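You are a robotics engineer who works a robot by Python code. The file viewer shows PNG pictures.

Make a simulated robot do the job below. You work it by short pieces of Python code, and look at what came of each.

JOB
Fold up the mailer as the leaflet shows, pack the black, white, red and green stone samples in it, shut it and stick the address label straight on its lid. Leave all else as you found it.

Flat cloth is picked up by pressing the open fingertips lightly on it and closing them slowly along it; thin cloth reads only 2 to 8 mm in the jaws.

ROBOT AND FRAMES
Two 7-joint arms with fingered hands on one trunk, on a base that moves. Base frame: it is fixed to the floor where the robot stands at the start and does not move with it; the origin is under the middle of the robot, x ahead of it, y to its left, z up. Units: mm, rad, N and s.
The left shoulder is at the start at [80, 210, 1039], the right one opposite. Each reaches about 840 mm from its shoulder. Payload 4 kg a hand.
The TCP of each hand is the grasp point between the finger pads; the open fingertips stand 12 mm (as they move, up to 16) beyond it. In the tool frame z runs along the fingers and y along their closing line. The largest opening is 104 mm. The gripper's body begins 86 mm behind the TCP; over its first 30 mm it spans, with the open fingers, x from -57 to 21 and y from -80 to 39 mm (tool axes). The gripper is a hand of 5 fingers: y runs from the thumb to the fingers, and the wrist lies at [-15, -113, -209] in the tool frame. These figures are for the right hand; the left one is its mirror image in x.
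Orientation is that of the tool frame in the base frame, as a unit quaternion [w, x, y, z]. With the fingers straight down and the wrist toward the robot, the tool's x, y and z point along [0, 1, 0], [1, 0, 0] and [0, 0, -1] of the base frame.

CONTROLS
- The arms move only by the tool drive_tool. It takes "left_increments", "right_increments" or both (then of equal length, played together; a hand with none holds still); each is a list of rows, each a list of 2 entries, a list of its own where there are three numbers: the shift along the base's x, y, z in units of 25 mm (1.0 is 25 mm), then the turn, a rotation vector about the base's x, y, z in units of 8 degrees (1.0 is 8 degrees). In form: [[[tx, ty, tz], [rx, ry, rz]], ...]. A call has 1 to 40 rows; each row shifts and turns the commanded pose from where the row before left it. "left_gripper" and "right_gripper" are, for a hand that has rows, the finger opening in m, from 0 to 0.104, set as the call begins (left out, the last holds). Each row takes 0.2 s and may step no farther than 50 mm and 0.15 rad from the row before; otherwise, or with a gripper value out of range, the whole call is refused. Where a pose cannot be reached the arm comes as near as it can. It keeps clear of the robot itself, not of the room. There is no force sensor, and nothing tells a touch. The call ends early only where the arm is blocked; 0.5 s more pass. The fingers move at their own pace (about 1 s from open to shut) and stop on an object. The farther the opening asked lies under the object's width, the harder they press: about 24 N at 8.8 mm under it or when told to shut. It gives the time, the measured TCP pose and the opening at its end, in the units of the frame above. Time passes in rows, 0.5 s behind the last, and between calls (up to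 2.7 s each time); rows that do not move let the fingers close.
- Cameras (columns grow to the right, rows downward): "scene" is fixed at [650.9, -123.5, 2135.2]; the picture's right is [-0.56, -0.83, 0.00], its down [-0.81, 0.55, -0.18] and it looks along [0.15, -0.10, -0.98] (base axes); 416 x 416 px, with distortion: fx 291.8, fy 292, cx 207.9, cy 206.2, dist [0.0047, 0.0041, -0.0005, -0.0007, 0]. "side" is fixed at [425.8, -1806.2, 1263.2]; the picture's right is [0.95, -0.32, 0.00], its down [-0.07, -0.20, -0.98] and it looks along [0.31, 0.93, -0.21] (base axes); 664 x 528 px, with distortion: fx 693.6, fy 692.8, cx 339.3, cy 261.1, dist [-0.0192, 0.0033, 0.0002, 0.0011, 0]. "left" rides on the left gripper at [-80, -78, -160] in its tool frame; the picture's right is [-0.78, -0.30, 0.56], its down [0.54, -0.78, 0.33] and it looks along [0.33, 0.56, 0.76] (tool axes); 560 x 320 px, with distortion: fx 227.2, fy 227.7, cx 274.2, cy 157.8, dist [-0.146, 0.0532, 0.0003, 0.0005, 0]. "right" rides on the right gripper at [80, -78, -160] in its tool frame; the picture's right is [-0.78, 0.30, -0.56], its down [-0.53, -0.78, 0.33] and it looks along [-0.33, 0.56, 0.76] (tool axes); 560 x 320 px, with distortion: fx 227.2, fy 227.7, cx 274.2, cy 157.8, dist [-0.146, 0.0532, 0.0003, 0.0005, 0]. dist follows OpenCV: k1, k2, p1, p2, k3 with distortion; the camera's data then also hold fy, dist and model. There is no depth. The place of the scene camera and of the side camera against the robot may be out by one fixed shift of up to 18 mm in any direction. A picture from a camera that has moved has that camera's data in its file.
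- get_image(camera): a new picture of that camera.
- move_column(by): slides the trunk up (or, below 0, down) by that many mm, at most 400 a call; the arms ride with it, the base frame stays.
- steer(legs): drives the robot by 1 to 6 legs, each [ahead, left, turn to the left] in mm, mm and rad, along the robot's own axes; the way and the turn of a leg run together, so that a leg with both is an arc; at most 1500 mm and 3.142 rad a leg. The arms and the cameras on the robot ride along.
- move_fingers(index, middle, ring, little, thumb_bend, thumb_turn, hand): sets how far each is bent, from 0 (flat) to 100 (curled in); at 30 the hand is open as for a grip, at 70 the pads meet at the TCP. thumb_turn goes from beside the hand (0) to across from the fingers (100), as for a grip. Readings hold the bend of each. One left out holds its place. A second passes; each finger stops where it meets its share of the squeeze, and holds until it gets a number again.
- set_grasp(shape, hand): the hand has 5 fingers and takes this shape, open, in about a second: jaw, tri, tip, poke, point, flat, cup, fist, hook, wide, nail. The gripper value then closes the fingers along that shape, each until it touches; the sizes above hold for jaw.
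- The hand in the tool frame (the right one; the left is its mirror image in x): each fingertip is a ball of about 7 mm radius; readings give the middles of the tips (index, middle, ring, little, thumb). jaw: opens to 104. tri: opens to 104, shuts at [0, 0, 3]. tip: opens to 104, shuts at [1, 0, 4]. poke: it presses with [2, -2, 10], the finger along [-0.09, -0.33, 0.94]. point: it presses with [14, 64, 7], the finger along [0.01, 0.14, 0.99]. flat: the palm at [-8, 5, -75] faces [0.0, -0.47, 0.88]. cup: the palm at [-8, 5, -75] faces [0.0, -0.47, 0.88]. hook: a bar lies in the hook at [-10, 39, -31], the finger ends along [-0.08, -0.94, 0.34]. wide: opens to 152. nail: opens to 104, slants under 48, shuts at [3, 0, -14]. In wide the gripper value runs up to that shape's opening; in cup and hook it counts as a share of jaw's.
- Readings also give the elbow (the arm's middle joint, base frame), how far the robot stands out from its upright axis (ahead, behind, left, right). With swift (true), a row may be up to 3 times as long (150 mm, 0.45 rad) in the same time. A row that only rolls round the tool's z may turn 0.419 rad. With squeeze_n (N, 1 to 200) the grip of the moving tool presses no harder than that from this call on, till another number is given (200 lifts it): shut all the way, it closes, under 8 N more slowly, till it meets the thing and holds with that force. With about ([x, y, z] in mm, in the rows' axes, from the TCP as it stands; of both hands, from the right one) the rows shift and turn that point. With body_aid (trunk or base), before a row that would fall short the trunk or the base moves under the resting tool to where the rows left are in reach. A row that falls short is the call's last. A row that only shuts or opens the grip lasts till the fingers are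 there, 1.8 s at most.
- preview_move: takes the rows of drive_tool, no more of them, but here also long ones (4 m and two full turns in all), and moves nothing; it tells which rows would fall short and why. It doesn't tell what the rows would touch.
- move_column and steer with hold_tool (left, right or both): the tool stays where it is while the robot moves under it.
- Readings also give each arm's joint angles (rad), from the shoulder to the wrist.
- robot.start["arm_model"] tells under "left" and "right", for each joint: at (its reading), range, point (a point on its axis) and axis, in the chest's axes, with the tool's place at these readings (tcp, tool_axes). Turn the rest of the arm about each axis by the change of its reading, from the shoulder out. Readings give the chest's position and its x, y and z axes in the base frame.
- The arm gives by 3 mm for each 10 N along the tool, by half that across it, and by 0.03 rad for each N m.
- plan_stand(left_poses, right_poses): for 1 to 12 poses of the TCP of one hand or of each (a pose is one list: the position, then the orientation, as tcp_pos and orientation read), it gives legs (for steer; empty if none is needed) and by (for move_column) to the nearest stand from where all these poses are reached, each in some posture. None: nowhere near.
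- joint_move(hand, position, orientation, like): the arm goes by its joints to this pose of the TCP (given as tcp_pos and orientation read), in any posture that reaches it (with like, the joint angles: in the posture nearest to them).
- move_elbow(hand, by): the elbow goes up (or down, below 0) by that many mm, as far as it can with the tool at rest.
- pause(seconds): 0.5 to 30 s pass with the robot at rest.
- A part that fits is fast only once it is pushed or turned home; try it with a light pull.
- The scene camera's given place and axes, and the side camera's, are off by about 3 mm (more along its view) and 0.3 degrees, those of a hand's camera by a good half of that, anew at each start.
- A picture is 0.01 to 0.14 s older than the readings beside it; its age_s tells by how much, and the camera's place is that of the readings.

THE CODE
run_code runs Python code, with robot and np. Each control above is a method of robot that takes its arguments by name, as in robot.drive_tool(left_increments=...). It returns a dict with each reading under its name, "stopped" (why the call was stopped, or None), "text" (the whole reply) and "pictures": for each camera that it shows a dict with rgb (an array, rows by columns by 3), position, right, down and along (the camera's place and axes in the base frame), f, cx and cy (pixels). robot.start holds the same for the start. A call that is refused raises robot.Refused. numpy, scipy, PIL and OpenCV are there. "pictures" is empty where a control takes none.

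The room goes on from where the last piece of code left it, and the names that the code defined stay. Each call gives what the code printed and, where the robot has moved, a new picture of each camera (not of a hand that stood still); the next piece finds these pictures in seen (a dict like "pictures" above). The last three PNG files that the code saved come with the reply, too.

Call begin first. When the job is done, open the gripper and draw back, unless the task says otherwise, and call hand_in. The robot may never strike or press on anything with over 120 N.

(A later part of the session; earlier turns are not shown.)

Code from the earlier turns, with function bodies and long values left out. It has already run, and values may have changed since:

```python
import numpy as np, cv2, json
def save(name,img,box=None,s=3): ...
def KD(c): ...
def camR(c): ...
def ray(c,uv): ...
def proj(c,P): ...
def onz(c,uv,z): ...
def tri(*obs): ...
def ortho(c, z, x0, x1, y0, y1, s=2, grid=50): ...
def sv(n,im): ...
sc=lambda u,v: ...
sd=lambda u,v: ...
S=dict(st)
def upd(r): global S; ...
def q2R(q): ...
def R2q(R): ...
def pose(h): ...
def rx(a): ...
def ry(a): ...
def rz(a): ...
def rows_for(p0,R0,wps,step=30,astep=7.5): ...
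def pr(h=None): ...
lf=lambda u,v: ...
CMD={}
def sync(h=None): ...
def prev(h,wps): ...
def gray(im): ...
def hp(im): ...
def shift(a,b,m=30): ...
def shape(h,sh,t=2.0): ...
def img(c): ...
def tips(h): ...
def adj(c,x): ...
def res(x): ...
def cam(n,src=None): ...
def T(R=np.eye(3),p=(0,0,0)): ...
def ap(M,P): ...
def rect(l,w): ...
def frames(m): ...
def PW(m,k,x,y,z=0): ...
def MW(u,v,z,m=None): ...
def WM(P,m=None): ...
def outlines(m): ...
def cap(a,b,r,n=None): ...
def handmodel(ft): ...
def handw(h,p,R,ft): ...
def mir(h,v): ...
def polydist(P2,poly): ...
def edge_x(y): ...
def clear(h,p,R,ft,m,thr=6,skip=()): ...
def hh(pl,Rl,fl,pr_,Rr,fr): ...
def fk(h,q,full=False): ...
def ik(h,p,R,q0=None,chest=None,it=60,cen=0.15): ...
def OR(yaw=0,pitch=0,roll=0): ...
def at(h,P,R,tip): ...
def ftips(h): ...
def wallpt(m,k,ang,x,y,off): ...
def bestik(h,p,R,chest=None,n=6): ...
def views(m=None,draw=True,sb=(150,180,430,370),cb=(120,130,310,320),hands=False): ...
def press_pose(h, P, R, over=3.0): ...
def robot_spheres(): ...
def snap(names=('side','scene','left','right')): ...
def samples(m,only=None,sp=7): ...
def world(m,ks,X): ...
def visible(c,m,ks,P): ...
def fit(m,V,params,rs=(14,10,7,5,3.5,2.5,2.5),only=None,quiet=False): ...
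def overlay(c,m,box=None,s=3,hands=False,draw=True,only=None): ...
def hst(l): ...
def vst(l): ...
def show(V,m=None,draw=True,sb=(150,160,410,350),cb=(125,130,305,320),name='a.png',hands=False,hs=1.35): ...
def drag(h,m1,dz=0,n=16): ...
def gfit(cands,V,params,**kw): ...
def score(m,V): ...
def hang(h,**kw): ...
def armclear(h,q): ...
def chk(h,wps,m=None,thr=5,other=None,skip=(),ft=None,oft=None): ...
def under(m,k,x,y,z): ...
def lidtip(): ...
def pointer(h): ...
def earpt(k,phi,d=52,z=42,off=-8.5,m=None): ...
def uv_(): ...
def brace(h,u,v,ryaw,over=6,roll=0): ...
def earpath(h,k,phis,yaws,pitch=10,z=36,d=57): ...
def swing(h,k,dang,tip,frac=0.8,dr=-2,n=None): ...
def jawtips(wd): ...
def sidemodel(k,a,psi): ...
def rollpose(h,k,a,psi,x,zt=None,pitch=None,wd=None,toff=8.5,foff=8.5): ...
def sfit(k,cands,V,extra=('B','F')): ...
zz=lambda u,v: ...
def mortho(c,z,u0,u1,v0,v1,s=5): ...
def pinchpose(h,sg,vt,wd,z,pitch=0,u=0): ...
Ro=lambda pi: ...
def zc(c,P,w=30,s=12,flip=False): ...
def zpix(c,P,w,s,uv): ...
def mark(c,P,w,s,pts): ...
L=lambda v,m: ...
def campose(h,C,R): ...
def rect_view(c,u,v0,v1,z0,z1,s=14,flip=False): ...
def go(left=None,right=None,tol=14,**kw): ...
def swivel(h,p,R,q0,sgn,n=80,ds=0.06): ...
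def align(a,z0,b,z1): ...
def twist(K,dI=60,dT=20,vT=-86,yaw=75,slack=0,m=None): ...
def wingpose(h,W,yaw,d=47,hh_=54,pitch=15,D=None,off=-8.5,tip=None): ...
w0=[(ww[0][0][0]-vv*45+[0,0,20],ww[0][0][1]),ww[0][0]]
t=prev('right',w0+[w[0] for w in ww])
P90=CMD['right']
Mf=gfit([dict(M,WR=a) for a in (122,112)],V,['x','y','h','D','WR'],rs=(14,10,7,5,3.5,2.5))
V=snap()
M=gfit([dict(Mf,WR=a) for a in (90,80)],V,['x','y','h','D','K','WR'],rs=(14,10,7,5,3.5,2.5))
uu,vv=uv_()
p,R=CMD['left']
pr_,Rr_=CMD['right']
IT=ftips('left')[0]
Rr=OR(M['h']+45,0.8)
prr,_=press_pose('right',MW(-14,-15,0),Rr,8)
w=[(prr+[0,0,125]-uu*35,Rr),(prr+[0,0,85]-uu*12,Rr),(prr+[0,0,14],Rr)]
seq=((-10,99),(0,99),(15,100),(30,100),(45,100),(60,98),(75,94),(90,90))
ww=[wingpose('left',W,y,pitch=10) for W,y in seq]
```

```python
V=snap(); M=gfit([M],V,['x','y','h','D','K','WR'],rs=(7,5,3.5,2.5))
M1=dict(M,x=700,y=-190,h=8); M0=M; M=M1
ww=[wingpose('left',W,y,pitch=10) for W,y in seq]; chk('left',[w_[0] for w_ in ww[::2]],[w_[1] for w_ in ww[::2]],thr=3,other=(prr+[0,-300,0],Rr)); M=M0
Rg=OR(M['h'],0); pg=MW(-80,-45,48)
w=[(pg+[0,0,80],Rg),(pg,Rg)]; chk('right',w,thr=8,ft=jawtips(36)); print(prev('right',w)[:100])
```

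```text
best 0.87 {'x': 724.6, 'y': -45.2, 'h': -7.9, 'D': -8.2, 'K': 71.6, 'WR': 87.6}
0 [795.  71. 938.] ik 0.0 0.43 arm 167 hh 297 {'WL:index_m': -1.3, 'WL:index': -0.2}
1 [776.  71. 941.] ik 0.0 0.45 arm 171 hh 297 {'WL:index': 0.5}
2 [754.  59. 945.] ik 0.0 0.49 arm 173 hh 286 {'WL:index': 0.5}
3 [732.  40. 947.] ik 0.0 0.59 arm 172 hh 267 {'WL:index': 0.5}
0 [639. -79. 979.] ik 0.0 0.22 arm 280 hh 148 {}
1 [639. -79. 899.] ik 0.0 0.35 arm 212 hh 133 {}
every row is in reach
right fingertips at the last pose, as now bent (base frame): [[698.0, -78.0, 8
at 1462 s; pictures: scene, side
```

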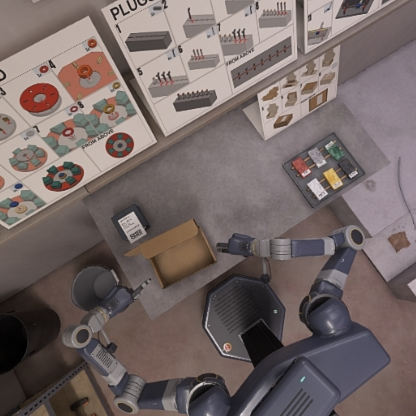

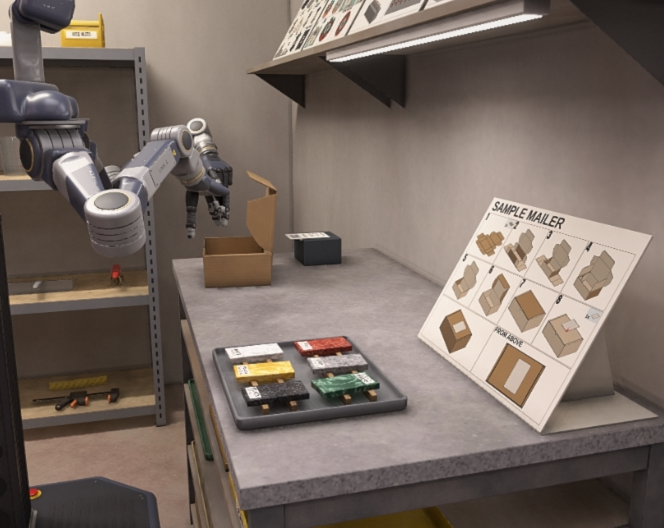

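```python
M1=dict(M,x=705,y=-190,h=9)
full=w+[(MW(-80,-45,48,M1),OR(M1['h'],0)),(MW(-80,-45,125,M1),OR(M1['h']+10,0))]
t=prev('right',full); print(t[:220]); chk('right',full[2:],M1,thr=-9)
if t.startswith('every'):
    go(right=w[:1],right_gripper=0.04,step=15,hold=3); sync('right'); go(right=w[1:],step=10)
    go(right=CMD['right'],right_gripper=0.0,squeeze_n=14,hold=4); print(S['right_grip_width'])
    drag('right',M1,n=18); go(right=CMD['right'],right_gripper=0.04,hold=4); go(right=full[-1],step=12); pr('right')
    V=snap(); M=gfit([M1,dict(M1,h=4)],V,['x','y','h','D','K','WR'],rs=(14,10,7,5,3.5,2.5)); show(V,sb=(150,100,380,330),cb=(110,140,290,330))
```

```text
every row is in reach
right fingertips at the last pose, as now bent (base frame): [[686.0, -220.0, 974.0], [692.0, -236.0, 973.0], [635.0, -273.0, 1033.0], [638.0, -285.0, 1039.0], [578.0, -267.0, 976.0]]
0 [ 633. -247.  899.] ik 0.0 0.33 arm 156 hh 288 {}
1 [ 633. -247.  976.] ik 0.0 0.28 arm 195 hh 301 {}
1.1
right err [ 1.7 -0.1 -0.6] 0.3
right err [1.3 2.  0.4] 0.3
right tcp [ 634.3 -245.   976.4] z [-0.0, -0.0, -1.0] y [0.94, 0.33, -0.0] w 39.3 elb [462.8, -583.5, 1248.2] q [1.0, 1.74, -1.68, 2.29, 1.03, -1.05, 1.16]
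t 1482.0
best 0.865 {'x': 699.8, 'y': -185.6, 'h': 12.2, 'D': -7.6, 'K': 71.2, 'WR': 88.4}
at 1482 s; pictures: scene, right, side, a.png
```

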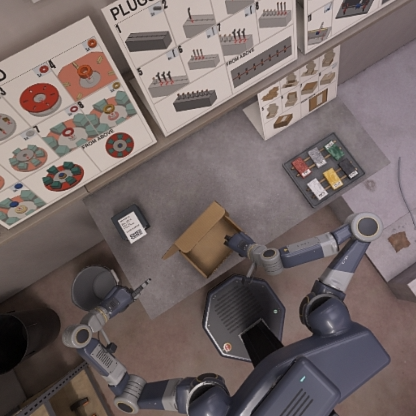

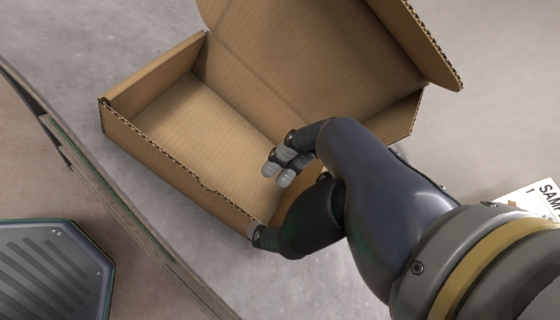

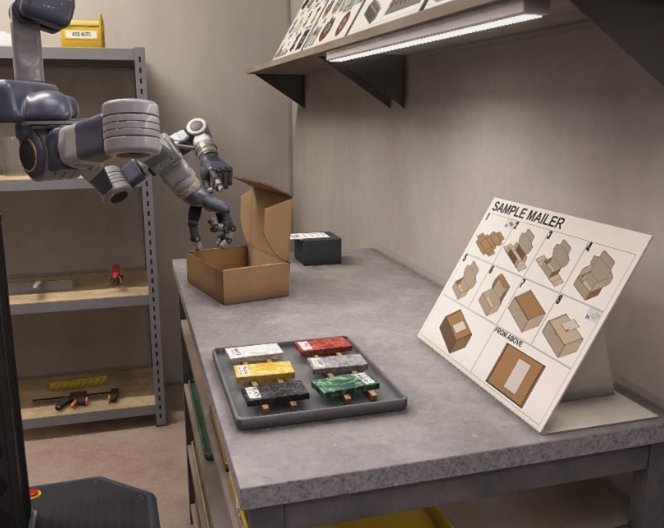

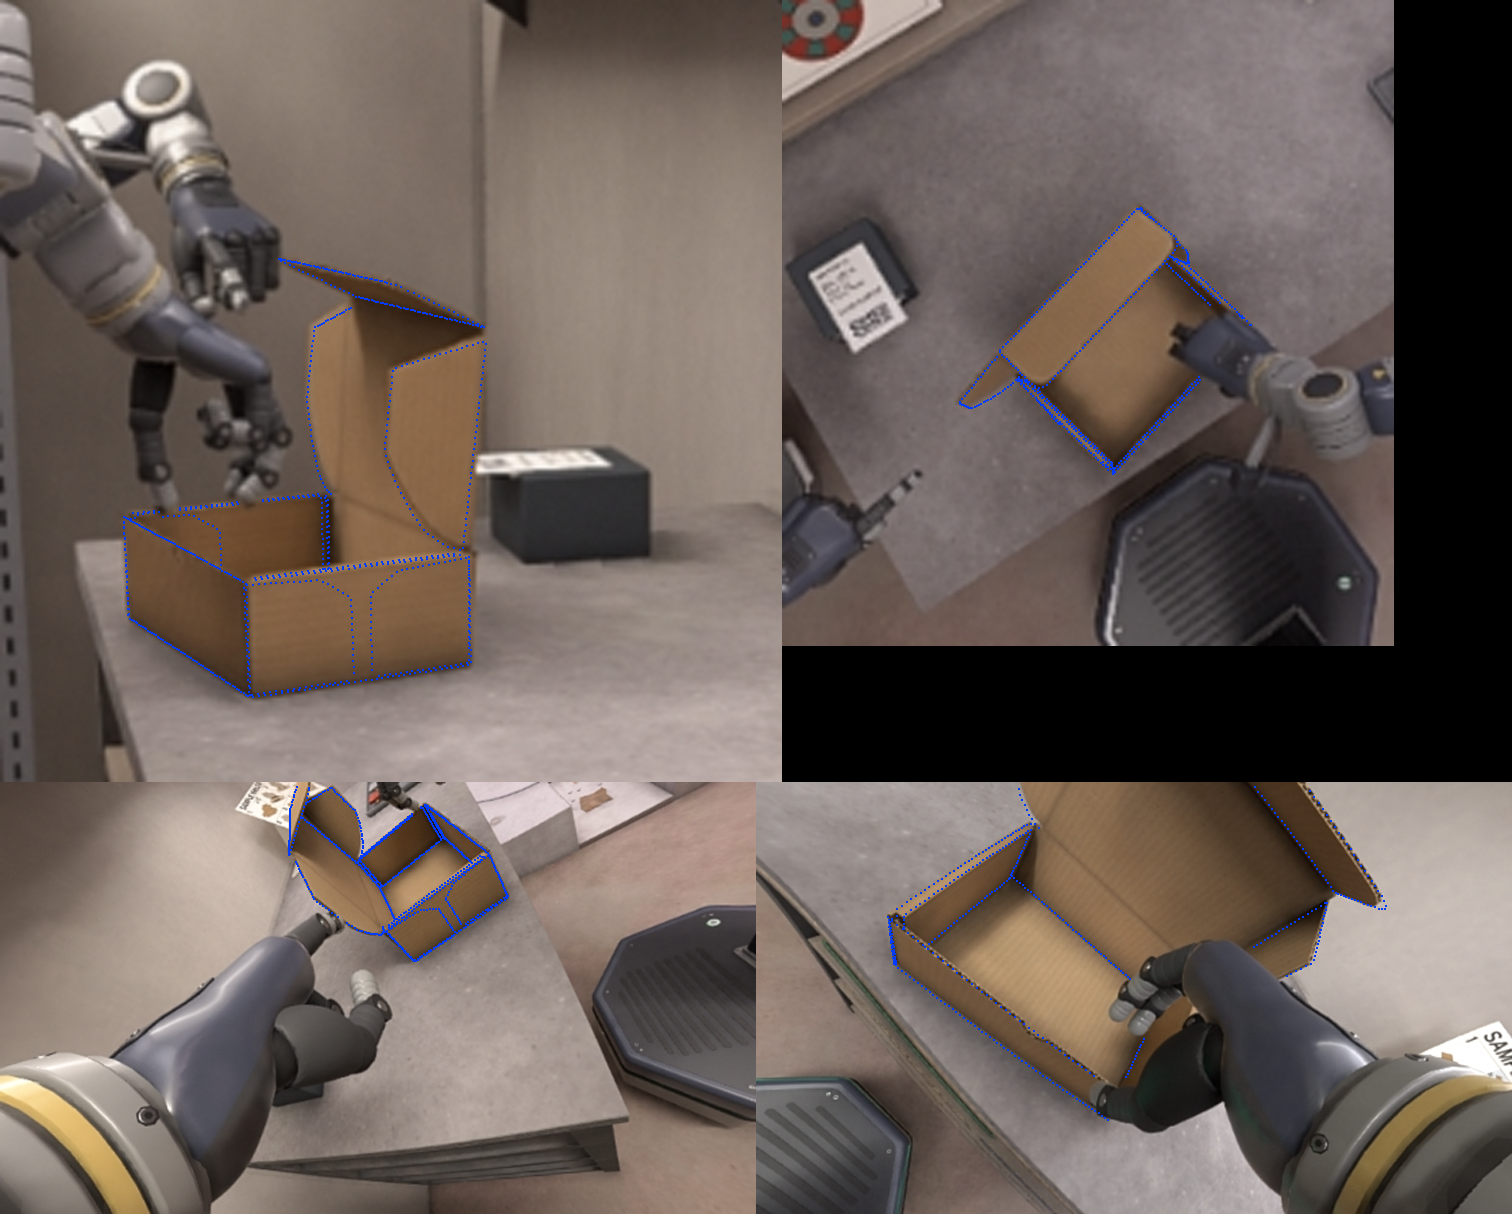

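```python
uu,vv=uv_(); go(right=CMD['right'],right_gripper=0.104,hold=7)
Rr=OR(M['h']+45,0.8); prr,_=press_pose('right',MW(-10,-15,0),Rr,8)
w=[(prr+[0,0,115]-uu*20,Rr),(prr+[0,0,80]-uu*3,Rr),(prr+[0,0,14],Rr)]
chk('right',w+[(prr,Rr)],dict(M,WL=125),thr=12,skip=('base',))
IT=ftips('left')[0]
seq=((-12,102),(0,102),(15,102),(30,102),(45,101),(60,99),(75,95),(90,90))
ww=[wingpose('left',W,y,pitch=12) for W,y in seq]
w0=[(ww[0][0][0]+vv*50+[0,0,35],ww[0][0][1]),ww[0][0]]
chk('left',w0+[w_[0] for w_ in ww[1::2]],[M,ww[0][1]]+[w_[1] for w_ in ww[1::2]],thr=20,other=(prr,Rr),skip=('WL',)); t=prev('left',w0+[w_[0] for w_ in ww]); print(t[:100])
go(right=w,step=12); sync('right'); go(right=(prr,Rr),step=3)
if t.startswith('every'):
    go(left=w0,step=14); sync('left'); go(left=[w_[0] for w_ in ww[1:]],step=5); upd(robot.pause(seconds=0.5))
    V=snap(); M=gfit([dict(M,WL=a,D=d) for a,d in ((88,-3),(75,5))],V,['x','y','h','D','K','WL'],rs=(14,10,7,5,3.5,2.5)); show(V,sb=(150,100,380,330),cb=(110,140,290,330),hands=True)
```

```text
right err [1.3 2.  0.2] 0.4
0 [ 674. -207.  970.] ik 0.0 0.62 arm 239 hh 238 {}
1 [ 690. -203.  935.] ik 0.0 0.7 arm 191 hh 242 {}
2 [ 693. -202.  869.] ik 0.0 0.77 arm 154 hh 269 {'table:index': 8.7, 'table:middle': 8.0, 'table:thumb': 7.5}
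3 [ 693. -202.  855.] ik 0.0 0.79 arm 145 hh 274 {'table:index_m': 11.5, 'table:index': -5.3, 'table:middle_m': 11.1, 'table:middle': -6.0, 'table:thumb': -6.5}
0 [771. 126. 974.] ik 0.0 0.35 arm 188 hh 212 {}
1 [781.  77. 939.] ik 0.0 0.47 arm 169 hh 154 {}
2 [772.  77. 940.] ik 0.0 0.47 arm 171 hh 154 {}
3 [748.  70. 944.] ik 0.0 0.5 arm 172 hh 147 {}
4 [727.  53. 947.] ik 0.0 0.57 arm 173 hh 132 {}
5 [708.  29. 948.] ik 0.0 0.7 arm 174 hh 110 {}
every row is in reach
left fingertips at the last pose, as now bent (base frame): [[716.0, -60.0, 99
right err [ 2.2  0.9 -0.3] 0.4
right err [1.  1.9 7.2] 1.0
left err [ 0.6 -1.5  2.3] 0.4
left err [0.4 2.8 0.2] 1.5
best 0.729 {'x': 697.0, 'y': -189.7, 'h': 14.2, 'D': 5.3, 'K': 85.2, 'WL': 49.1}
at 1503 s; pictures: scene, right, left, side, a.png
```

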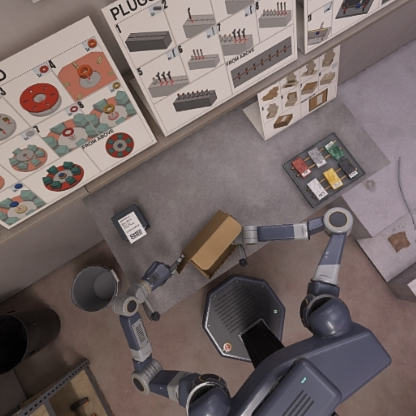

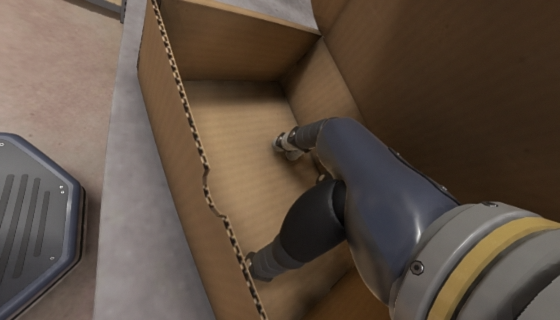

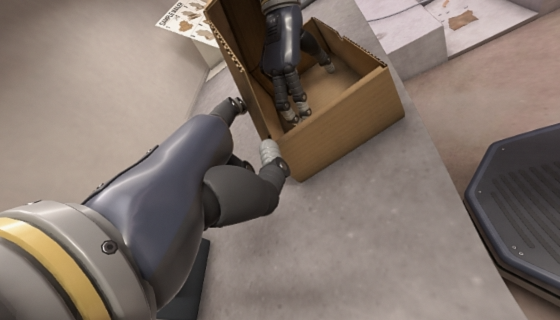

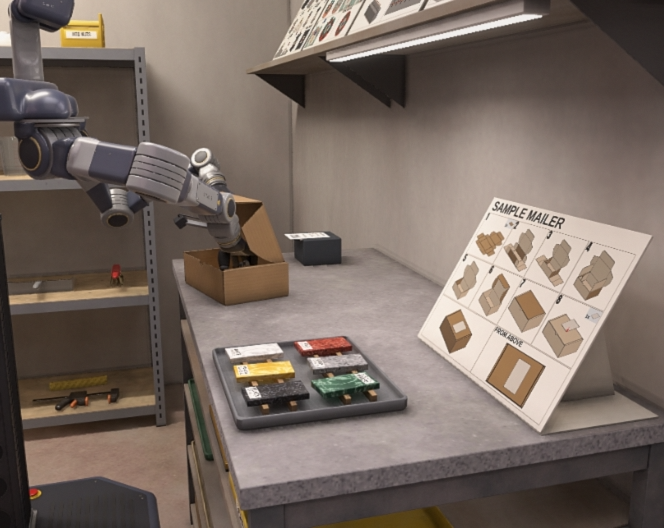

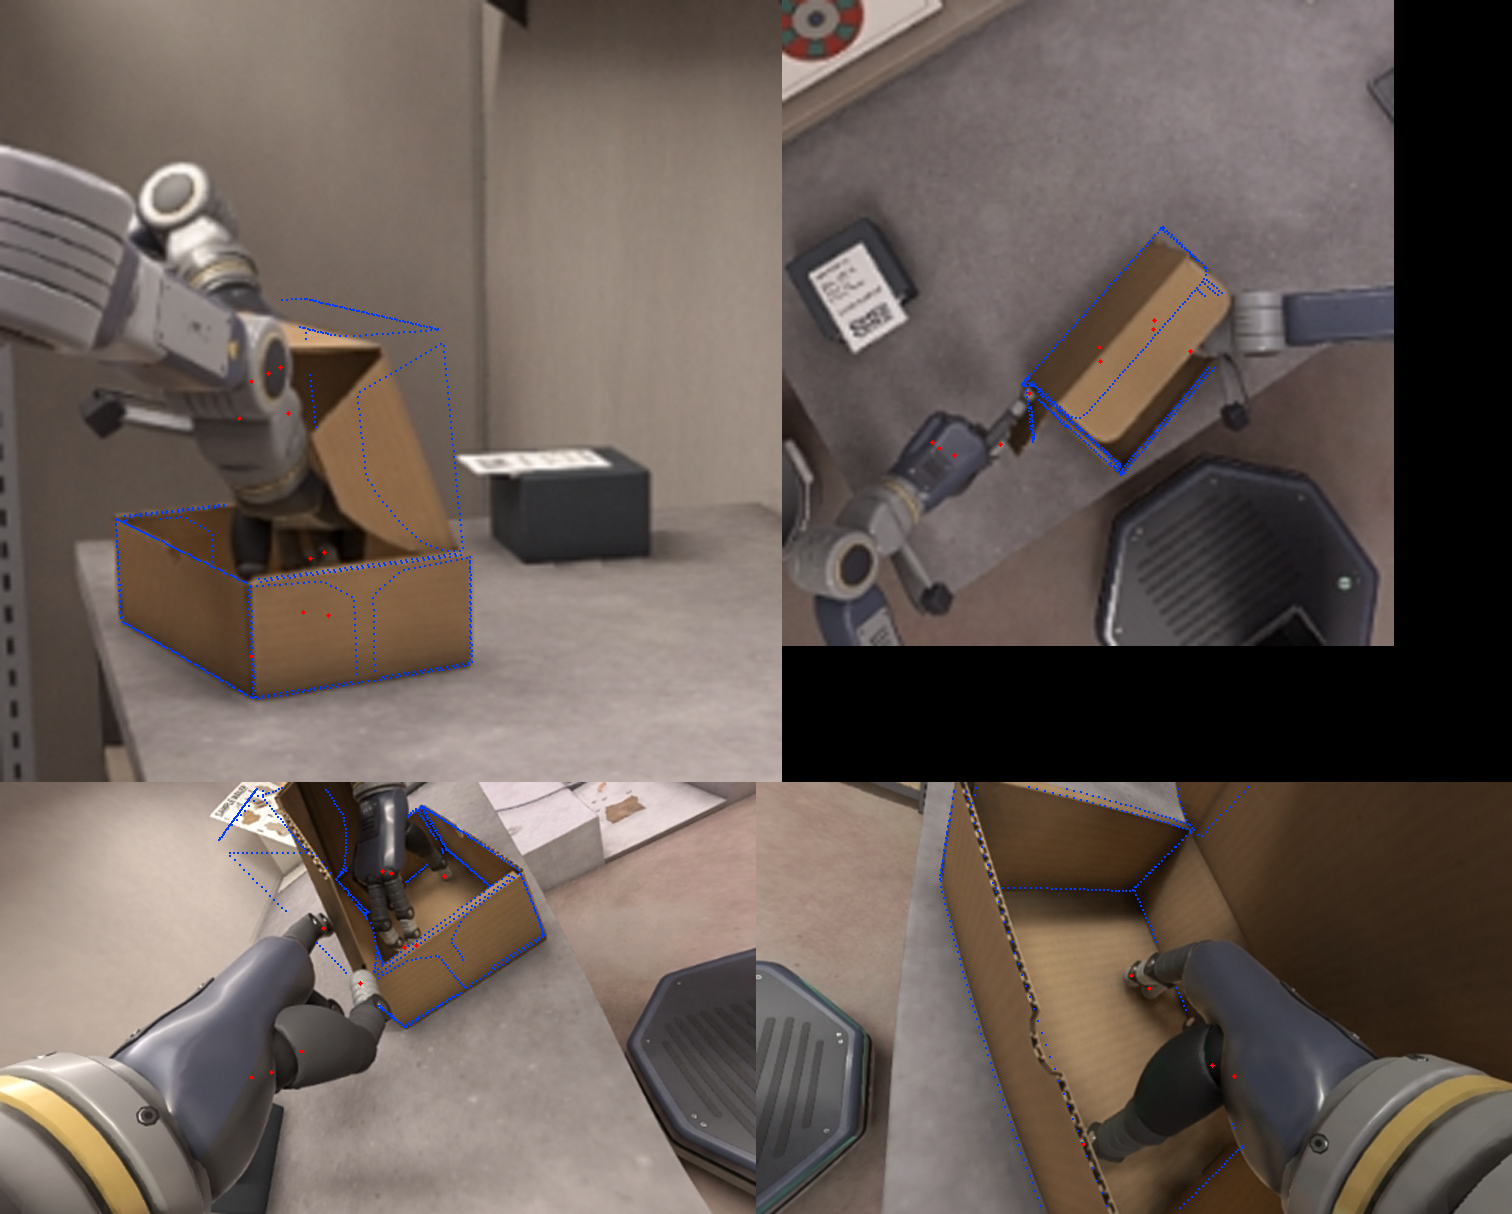

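```python
Mf=gfit([dict(M,WL=a,D=d,K=71) for a,d in ((0,22),(10,18))],V,['x','y','h','D','K','WL'],rs=(14,10,7,5,3.5,2.5))
uu,vv=uv_(); p,R=CMD['left']
go(left=[(p+uu*20+vv*10,R),(p+uu*50+vv*50,R),(p+uu*55+vv*95+[0,0,15],R)],step=8); upd(robot.pause(seconds=2))
V=snap(); M=gfit([dict(Mf,D=d,WL=0) for d in (-3,4,10)],V,['x','y','h','D','K','WL'],rs=(14,10,7,5,3.5,2.5)); show(V,sb=(150,100,380,330),cb=(110,140,290,330),hands=True)
```

```text
best 0.857 {'x': 696.5, 'y': -189.7, 'h': 13.8, 'D': 21.8, 'K': 65.2, 'WL': 9.0}
best 0.829 {'x': 696.8, 'y': -189.7, 'h': 14.4, 'D': 10.6, 'K': 66.6, 'WL': 3.2}
at 1511 s; pictures: scene, left, side, a.png
```

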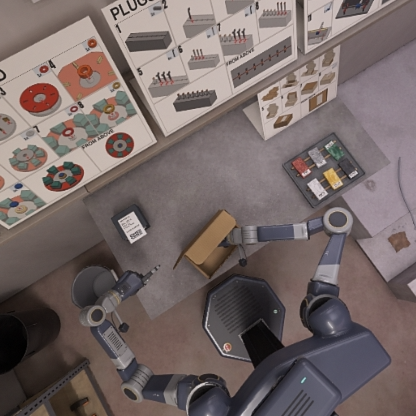

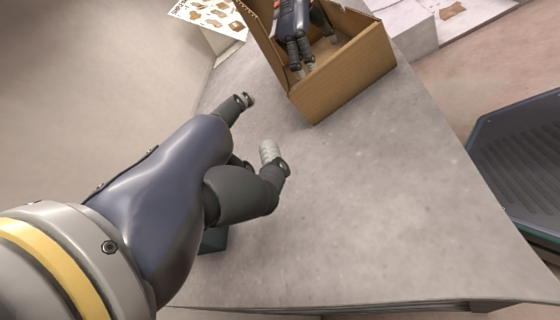

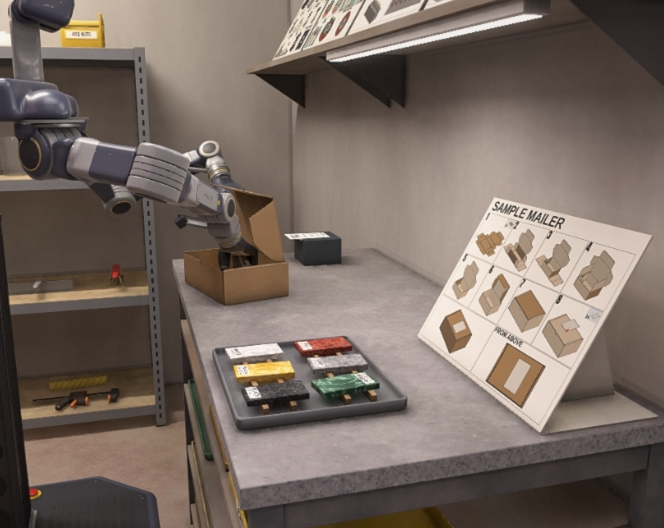

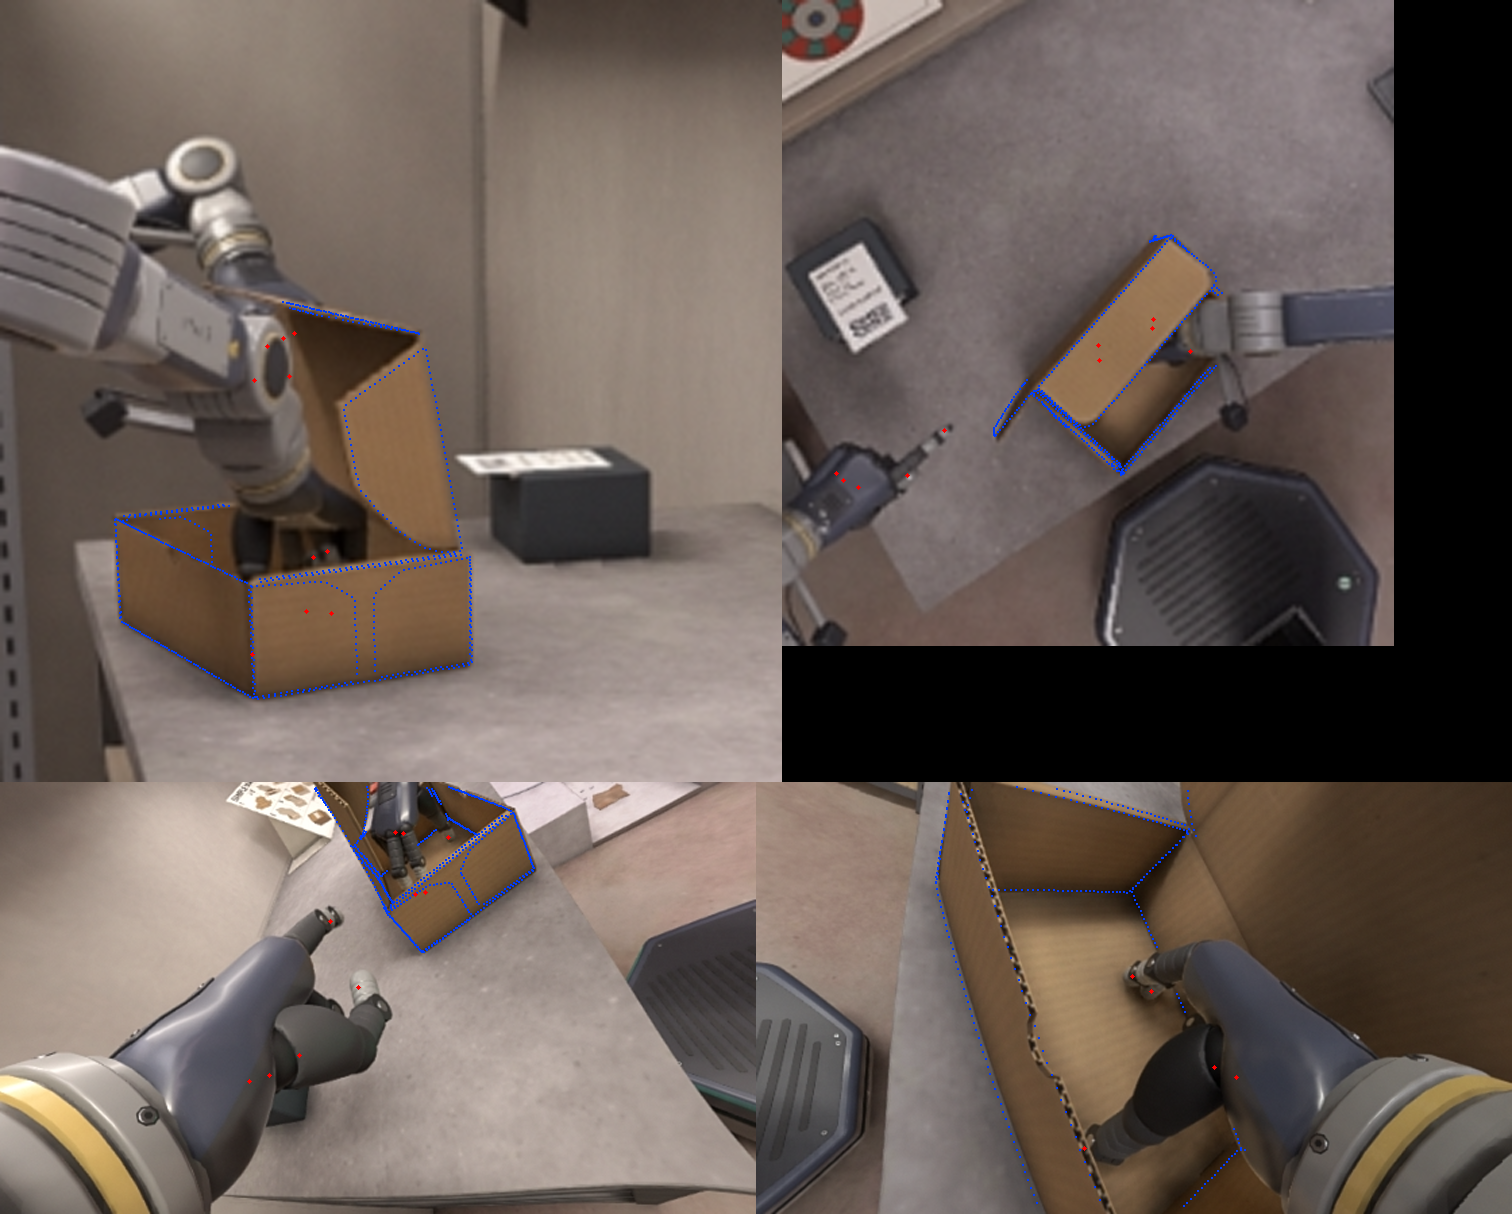

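```python
M['K']=70; uu,vv=uv_(); IT=ftips('left')[0]; Rb=OR(M['h']-42,18)
Ds=(20,10,0,-12,-24,-36,-48)
wb=[at('left',PW(dict(M,D=d),'D',100,82,8.5),Rb,IT) for d in Ds]
w0=[(CMD['left'][0]-uu*90+vv*10,CMD['left'][1]),(wb[0][0]+vv*60-uu*30,Rb),wb[0]]
chk('left',w0+wb[1::2]+wb[-1:],[M]*3+[dict(M,D=d) for d in Ds[1::2]+Ds[-1:]],thr=6); t=prev('left',w0+wb); print(t[:100])
if t.startswith('every'):
    go(left=w0,step=12); sync('left'); go(left=wb[1:],step=5); upd(robot.pause(seconds=2))
    go(left=wb[-2:1:-1],step=10); upd(robot.pause(seconds=2))
    V=snap(); M=gfit([dict(M,D=d) for d in (-20,-10,-28)],V,['x','y','h','D','K','WL','WR'],rs=(14,10,7,5,3.5,2.5)); show(V,sb=(150,100,380,330),cb=(110,140,290,330),hands=True)
```

```text
0 [648. 122. 963.] ik 0.0 0.44 arm 198 hh 204 {}
1 [602.   1. 966.] ik 0.0 0.07 arm 242 hh 135 {}
2 [646. -49. 966.] ik 0.0 0.23 arm 162 hh 94 {}
3 [662. -45. 972.] ik 0.0 0.28 arm 154 hh 104 {'D:index': 0.5}
4 [699. -36. 974.] ik 0.0 0.39 arm 146 hh 116 {'D:index': 0.5}
5 [737. -26. 961.] ik 0.0 0.54 arm 143 hh 125 {'D:index': 0.5}
6 [753. -22. 948.] ik 0.0 0.61 arm 140 hh 123 {'D:index': 0.5}
every row is in reach
left fingertips at the last pose, as now bent (base frame): [[821.0, -74.0, 99
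left err [ 2.7  0.3 -1.9] 0.1
left err [-2.2 -0.5  0.6] 0.5
left err [-2.7 -1.8 -0.1] 0.2
best 0.845 {'x': 697.2, 'y': -188.8, 'h': 14.3, 'D': -15.2, 'K': 69.5, 'WL': -1.4, 'WR': 90.1}
at 1533 s; pictures: scene, left, side, a.png
```

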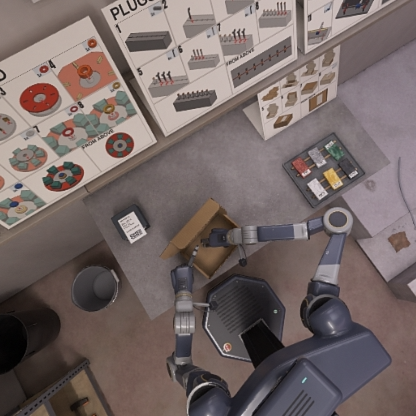

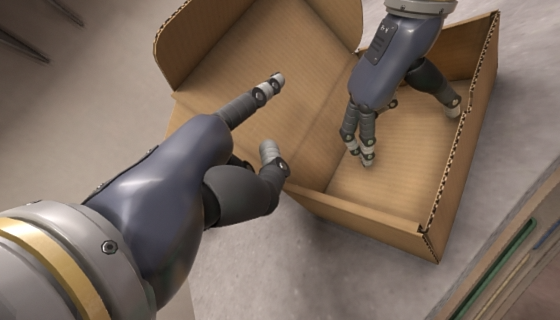

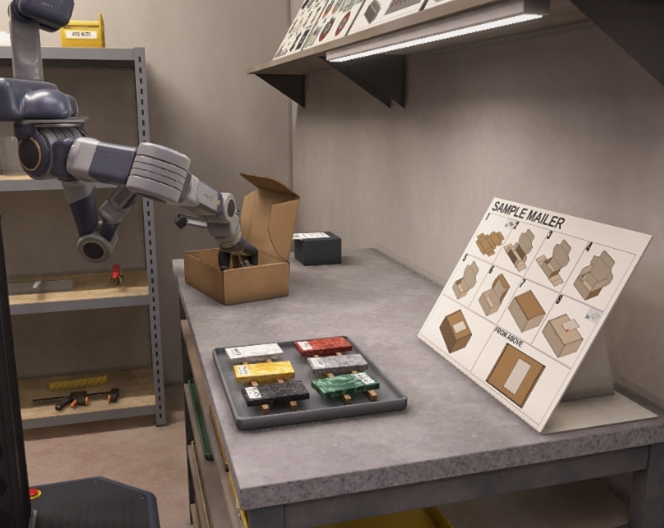

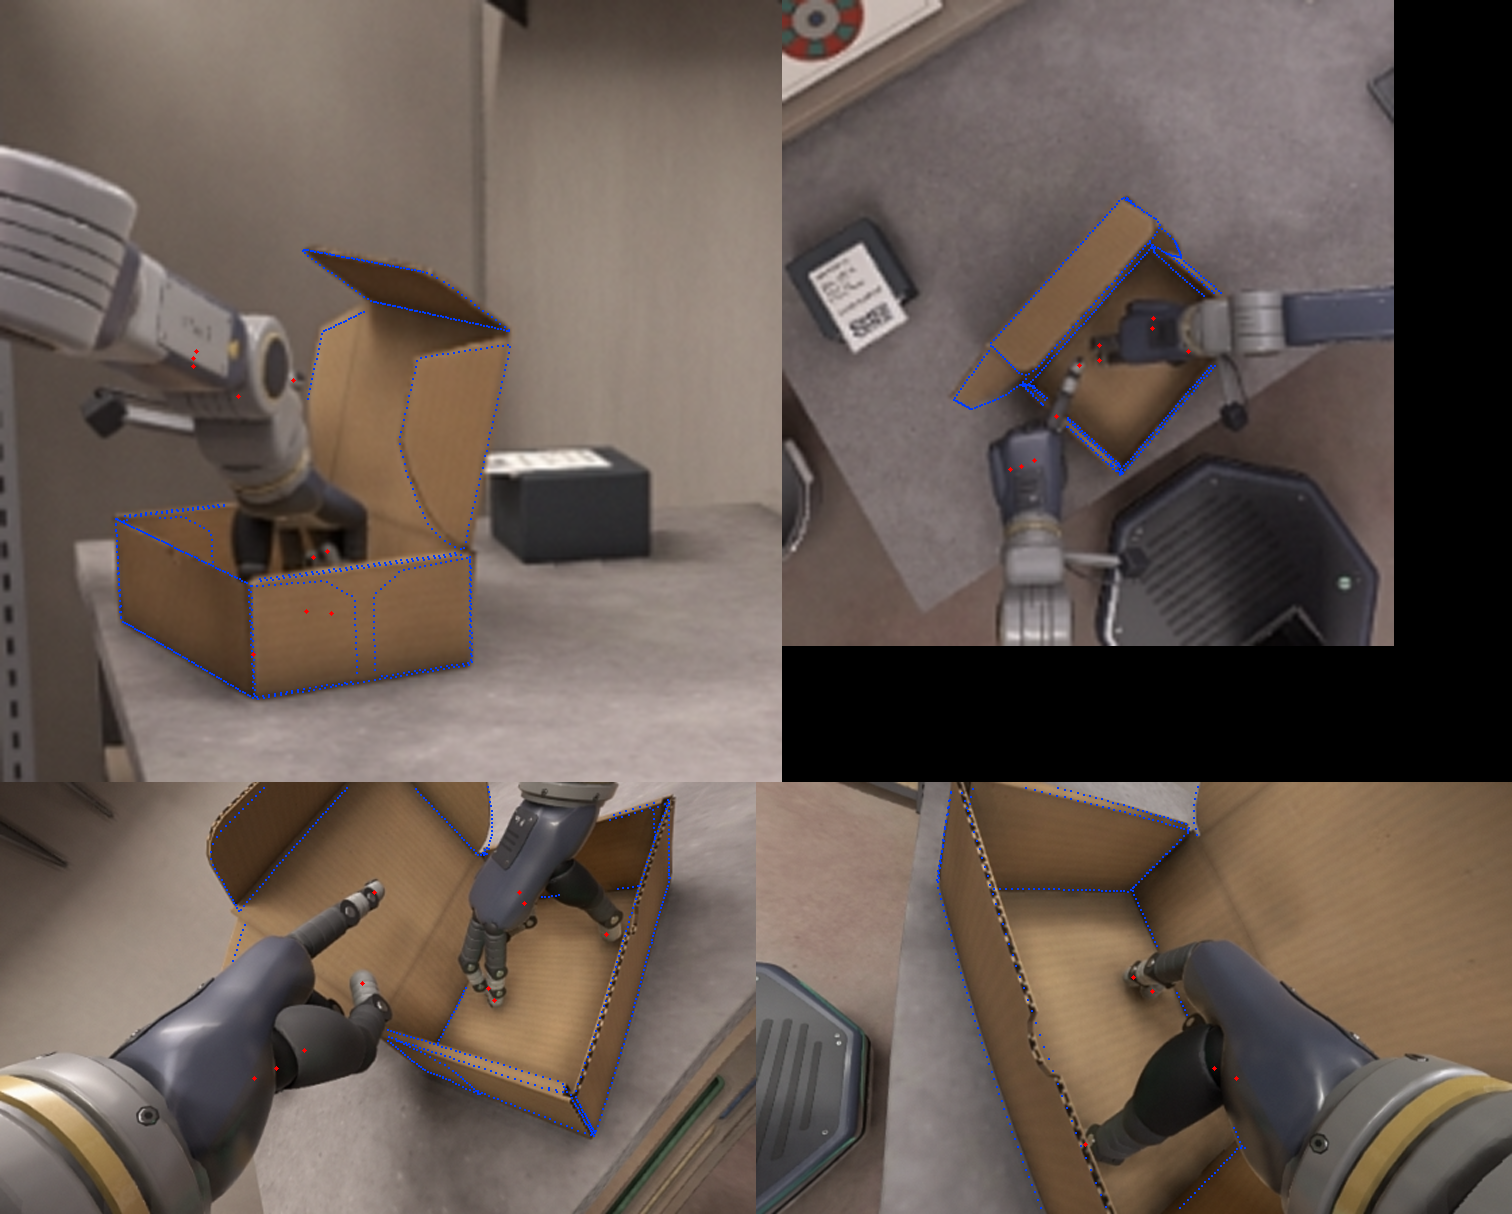

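```python
def wgrip(W,D=None,r=32,d=31,h_=104,up=0):
    m=dict(M,WL=W); m['D']=M['D'] if D is None else D; F=frames(m)['WL']
    c,s=np.cos(np.radians(r)),np.sin(np.radians(r))
    z=np.array([-s,c,0]); y=np.array([0,0,-1.]); R=F[:3,:3]@np.c_[np.cross(y,z),y,z]
    return (ap(F,(d,-h_,0))-R[:,2]*up,R),m
pr('left')
for r in (32,45):
    ww=[wgrip(0,r=r,up=60)]+[wgrip(W,r=r) for W in (0,20,40,60,75)]
    chk('left',[w[0] for w in ww],[w[1] for w in ww],thr=6,ft=jawtips(4),skip=('WL',))
uu,vv=uv_(); p,R=CMD['left']
w0=[(p+vv*90-uu*10+[0,0,10],OR(M['h']-50,10)),(ww[0][0][0]+vv*30-uu*30,ww[0][0][1]),ww[0][0]]
print(prev('left',w0+[w[0] for w in ww[1:]])[:250])
```

```text
left tcp [675.6 -42.9 974.7] z [0.27, -0.14, -0.95] y [0.84, -0.44, 0.31] w 50.1 elb [384.6, 193.2, 916.6] q [0.83, 0.41, -1.18, 2.25, 0.35, -1.4, 0.16]
t 1532.0
0 [ 772.   11. 1078.] ik 0.0 0.34 arm 166 hh 220 {}
1 [ 767.  -23. 1029.] ik 0.0 0.55 arm 176 hh 164 {}
2 [ 757.  -28. 1032.] ik 0.0 0.45 arm 235 hh 158 {}
3 [ 750.  -35. 1035.] ik 0.0 0.29 arm 299 hh 150 {}
4 [ 746.  -45. 1036.] ik 0.0 0.16 arm 337 hh 142 {'K:thumb_p': 5.8}
5 [ 745.  -53. 1037.] ik 0.0 0.09 arm 340 hh 134 {'K:thumb_p': -2.9}
0 [ 767.   20. 1070.] ik 0.0 0.43 arm 128 hh 221 {}
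1 [ 767.  -23. 1029.] ik 0.0 0.61 arm 130 hh 164 {}
2 [ 757.  -28. 1032.] ik 0.0 0.46 arm 152 hh 158 {}
3 [ 750.  -35. 1035.] ik 0.0 0.18 arm 195 hh 150 {}
4 [ 746.  -45. 1036.] ik 0.0 0.02 arm 281 hh 142 {}
5 [ 745.  -53. 1037.] ik 41.1 0.0 arm 317 hh 116 {}
every row is in reach
left fingertips at the last pose, as now bent (base frame): [[773.0, 37.0, 1080.0], [706.0, -57.0, 1082.0], [690.0, -60.0, 1080.0], [677.0, -60.0, 1077.0], [745.0, -20.0, 1067.0]]
at 1535 s; pictures: scene, side
```

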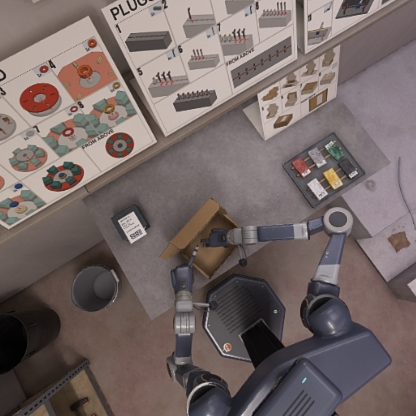

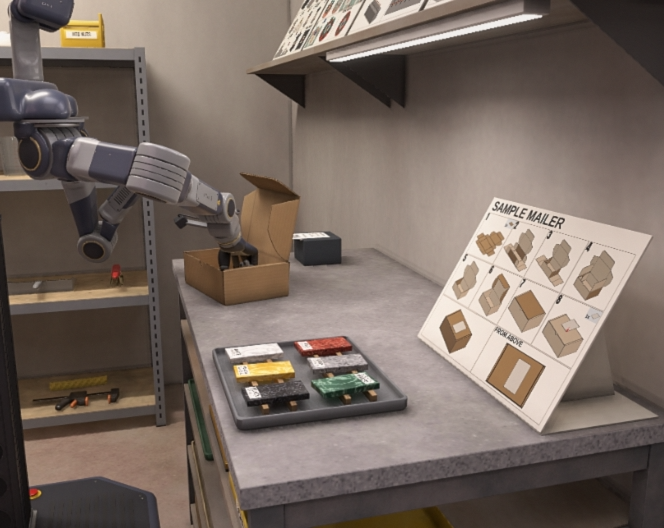

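```python
go(left=w0[:1],step=14); shape('left','jaw',1.5)
g0=wgrip(0,r=36,up=60)[0]; g1=wgrip(0,r=36)[0]
go(left=[(g0[0]+vv*30-uu*30,g0[1]),g0],left_gripper=0.03,step=14,hold=3); sync('left')
V=snap(); M=gfit([M],V,['x','y','h','D'],rs=(5,3.5,2.5)); g1=wgrip(0,r=36)[0]
go(left=g1,step=8); go(left=CMD['left'],left_gripper=0.0,squeeze_n=24,hold=4); print(S['left_grip_width'],S['left_bend'])
go(left=[wgrip(W,r=36)[0] for W in range(5,61,5)],step=5,astep=3); upd(robot.pause(seconds=1)); pr('left')
V=snap(); M=gfit([dict(M,WL=a,D=d) for a,d in ((55,-15),(40,-12),(20,-8))],V,['x','y','h','D','WL'],rs=(14,10,7,5,3.5,2.5)); show(V,sb=(150,100,380,330),cb=(110,140,290,330),hands=True)
```

```text
left err [-2.1  0.2 -0.1] 0.3
left err [-2.2  0.1 -1.3] 0.4
best 0.833 {'x': 697.6, 'y': -189.5, 'h': 14.3, 'D': -15.0}
left err [ 0.5 -1.5  0. ] 0.3
0.1 [69.0, 71.0, 71.0, 72.0, 69.0, 100.0]
left err [ 1.1 -1.8 -0.8] 0.2
left tcp [ 746.7  -47.4 1035.5] z [0.34, -0.22, -0.91] y [0.26, 0.96, -0.13] w 0.1 elb [603.5, 190.7, 1201.8] q [0.26, 1.63, -1.44, 1.67, 1.08, -2.01, 2.72]
t 1557.6
best 0.834 {'x': 697.6, 'y': -188.6, 'h': 14.4, 'D': -14.0, 'WL': 37.4}
at 1558 s; pictures: scene, left, side, a.png
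```

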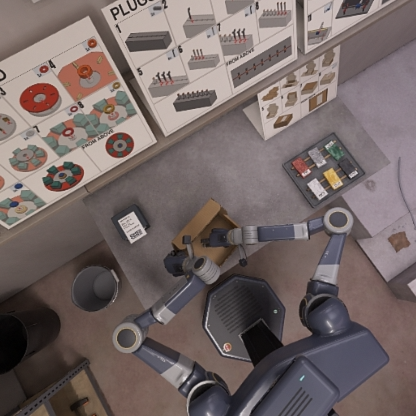

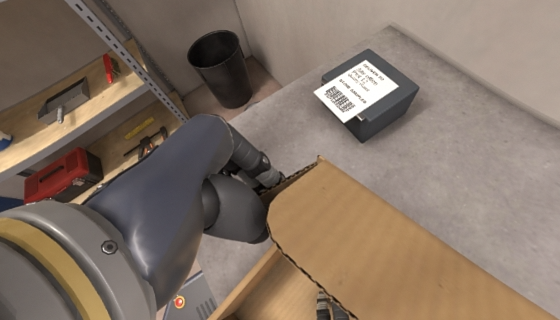

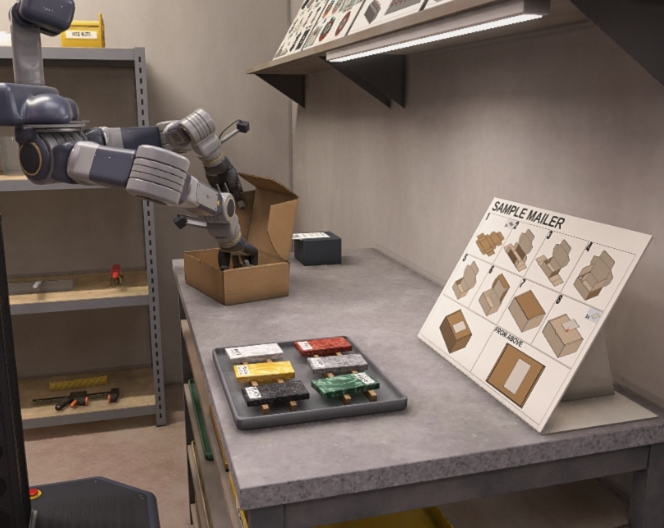

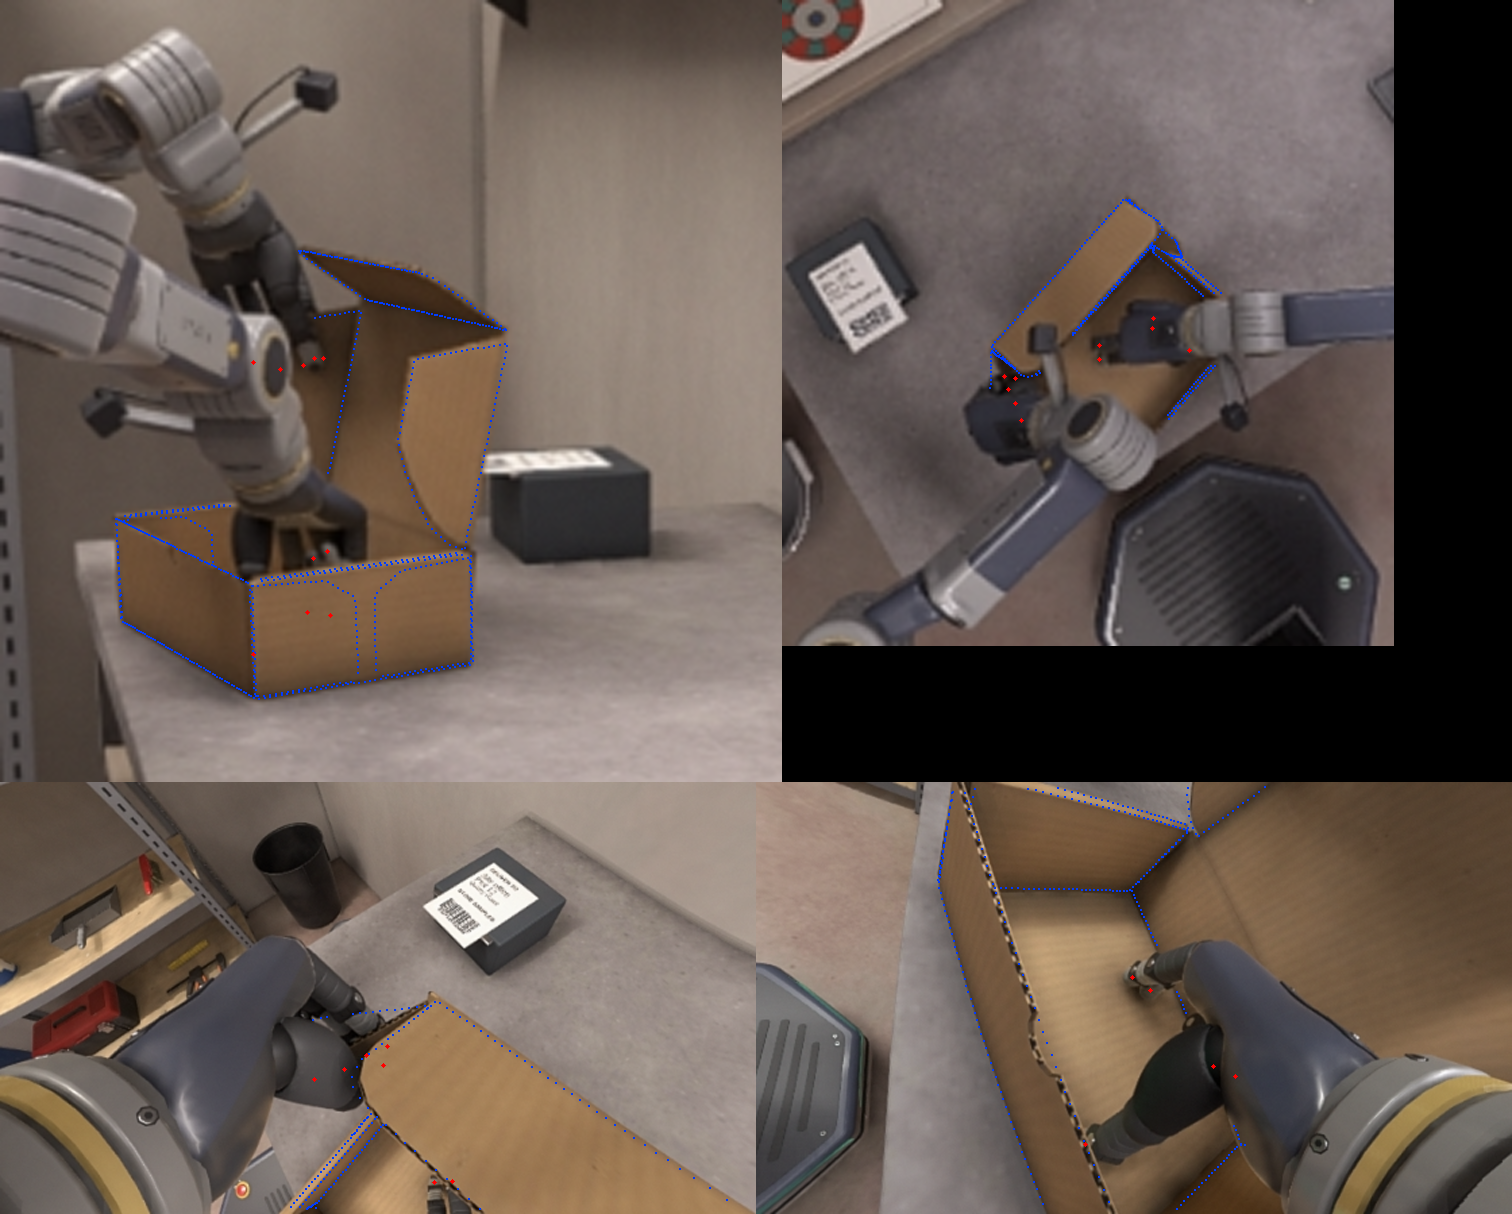

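```python
LABV=[V['left']]; M['WL']=55
go(left=[wgrip(W,r=36)[0] for W in (50,40,33)],step=6,astep=4); go(left=CMD['left'],left_gripper=0.028,hold=3)
g=wgrip(33,r=36,up=65)[0]; go(left=[g,(g[0]+vv*70,OR(M['h']-10,0,0))],step=12); pr('left')
go(left=(MW(60,260,200),OR(M['h']-70,10)),step=16); pr('left')
upd(robot.set_grasp(shape='point',hand='left')); upd(robot.pause(seconds=3)); upd(robot.move_fingers(index=2,hand='left')); upd(robot.pause(seconds=2)); IT=ftips('left')[0]; print(IT)
V=snap(); M=gfit([dict(M,WL=a) for a in (20,35)],V,['x','y','h','D','WL','K'],rs=(14,10,7,5,3.5,2.5)); show(V,sb=(150,100,380,330),cb=(110,140,290,330),hands=True)
```

```text
left err [ 2.2 -0.9  0.3] 0.2
left err [ 0.4 -1.5  0.5] 0.2
left tcp [ 719.    64.1 1090.2] z [-0.0, 0.0, -1.0] y [1.0, 0.07, 0.0] w 27.1 elb [487.4, 341.4, 1233.7] q [0.9, 1.74, -1.23, 1.95, 1.26, -1.55, 1.11]
t 1567.3
left tcp [ 690.2   78.4 1052. ] z [0.1, -0.14, -0.98] y [0.55, -0.81, 0.18] w 27.1 elb [407.6, 370.1, 1099.1] q [1.2, 1.3, -1.15, 1.88, 1.72, -1.27, -0.37]
t 1569.6
[ 10.6  94.8 -23.3]
best 0.871 {'x': 697.2, 'y': -188.9, 'h': 14.0, 'D': -12.9, 'WL': 39.1, 'K': 70.4}
at 1578 s; pictures: scene, left, side, a.png
```

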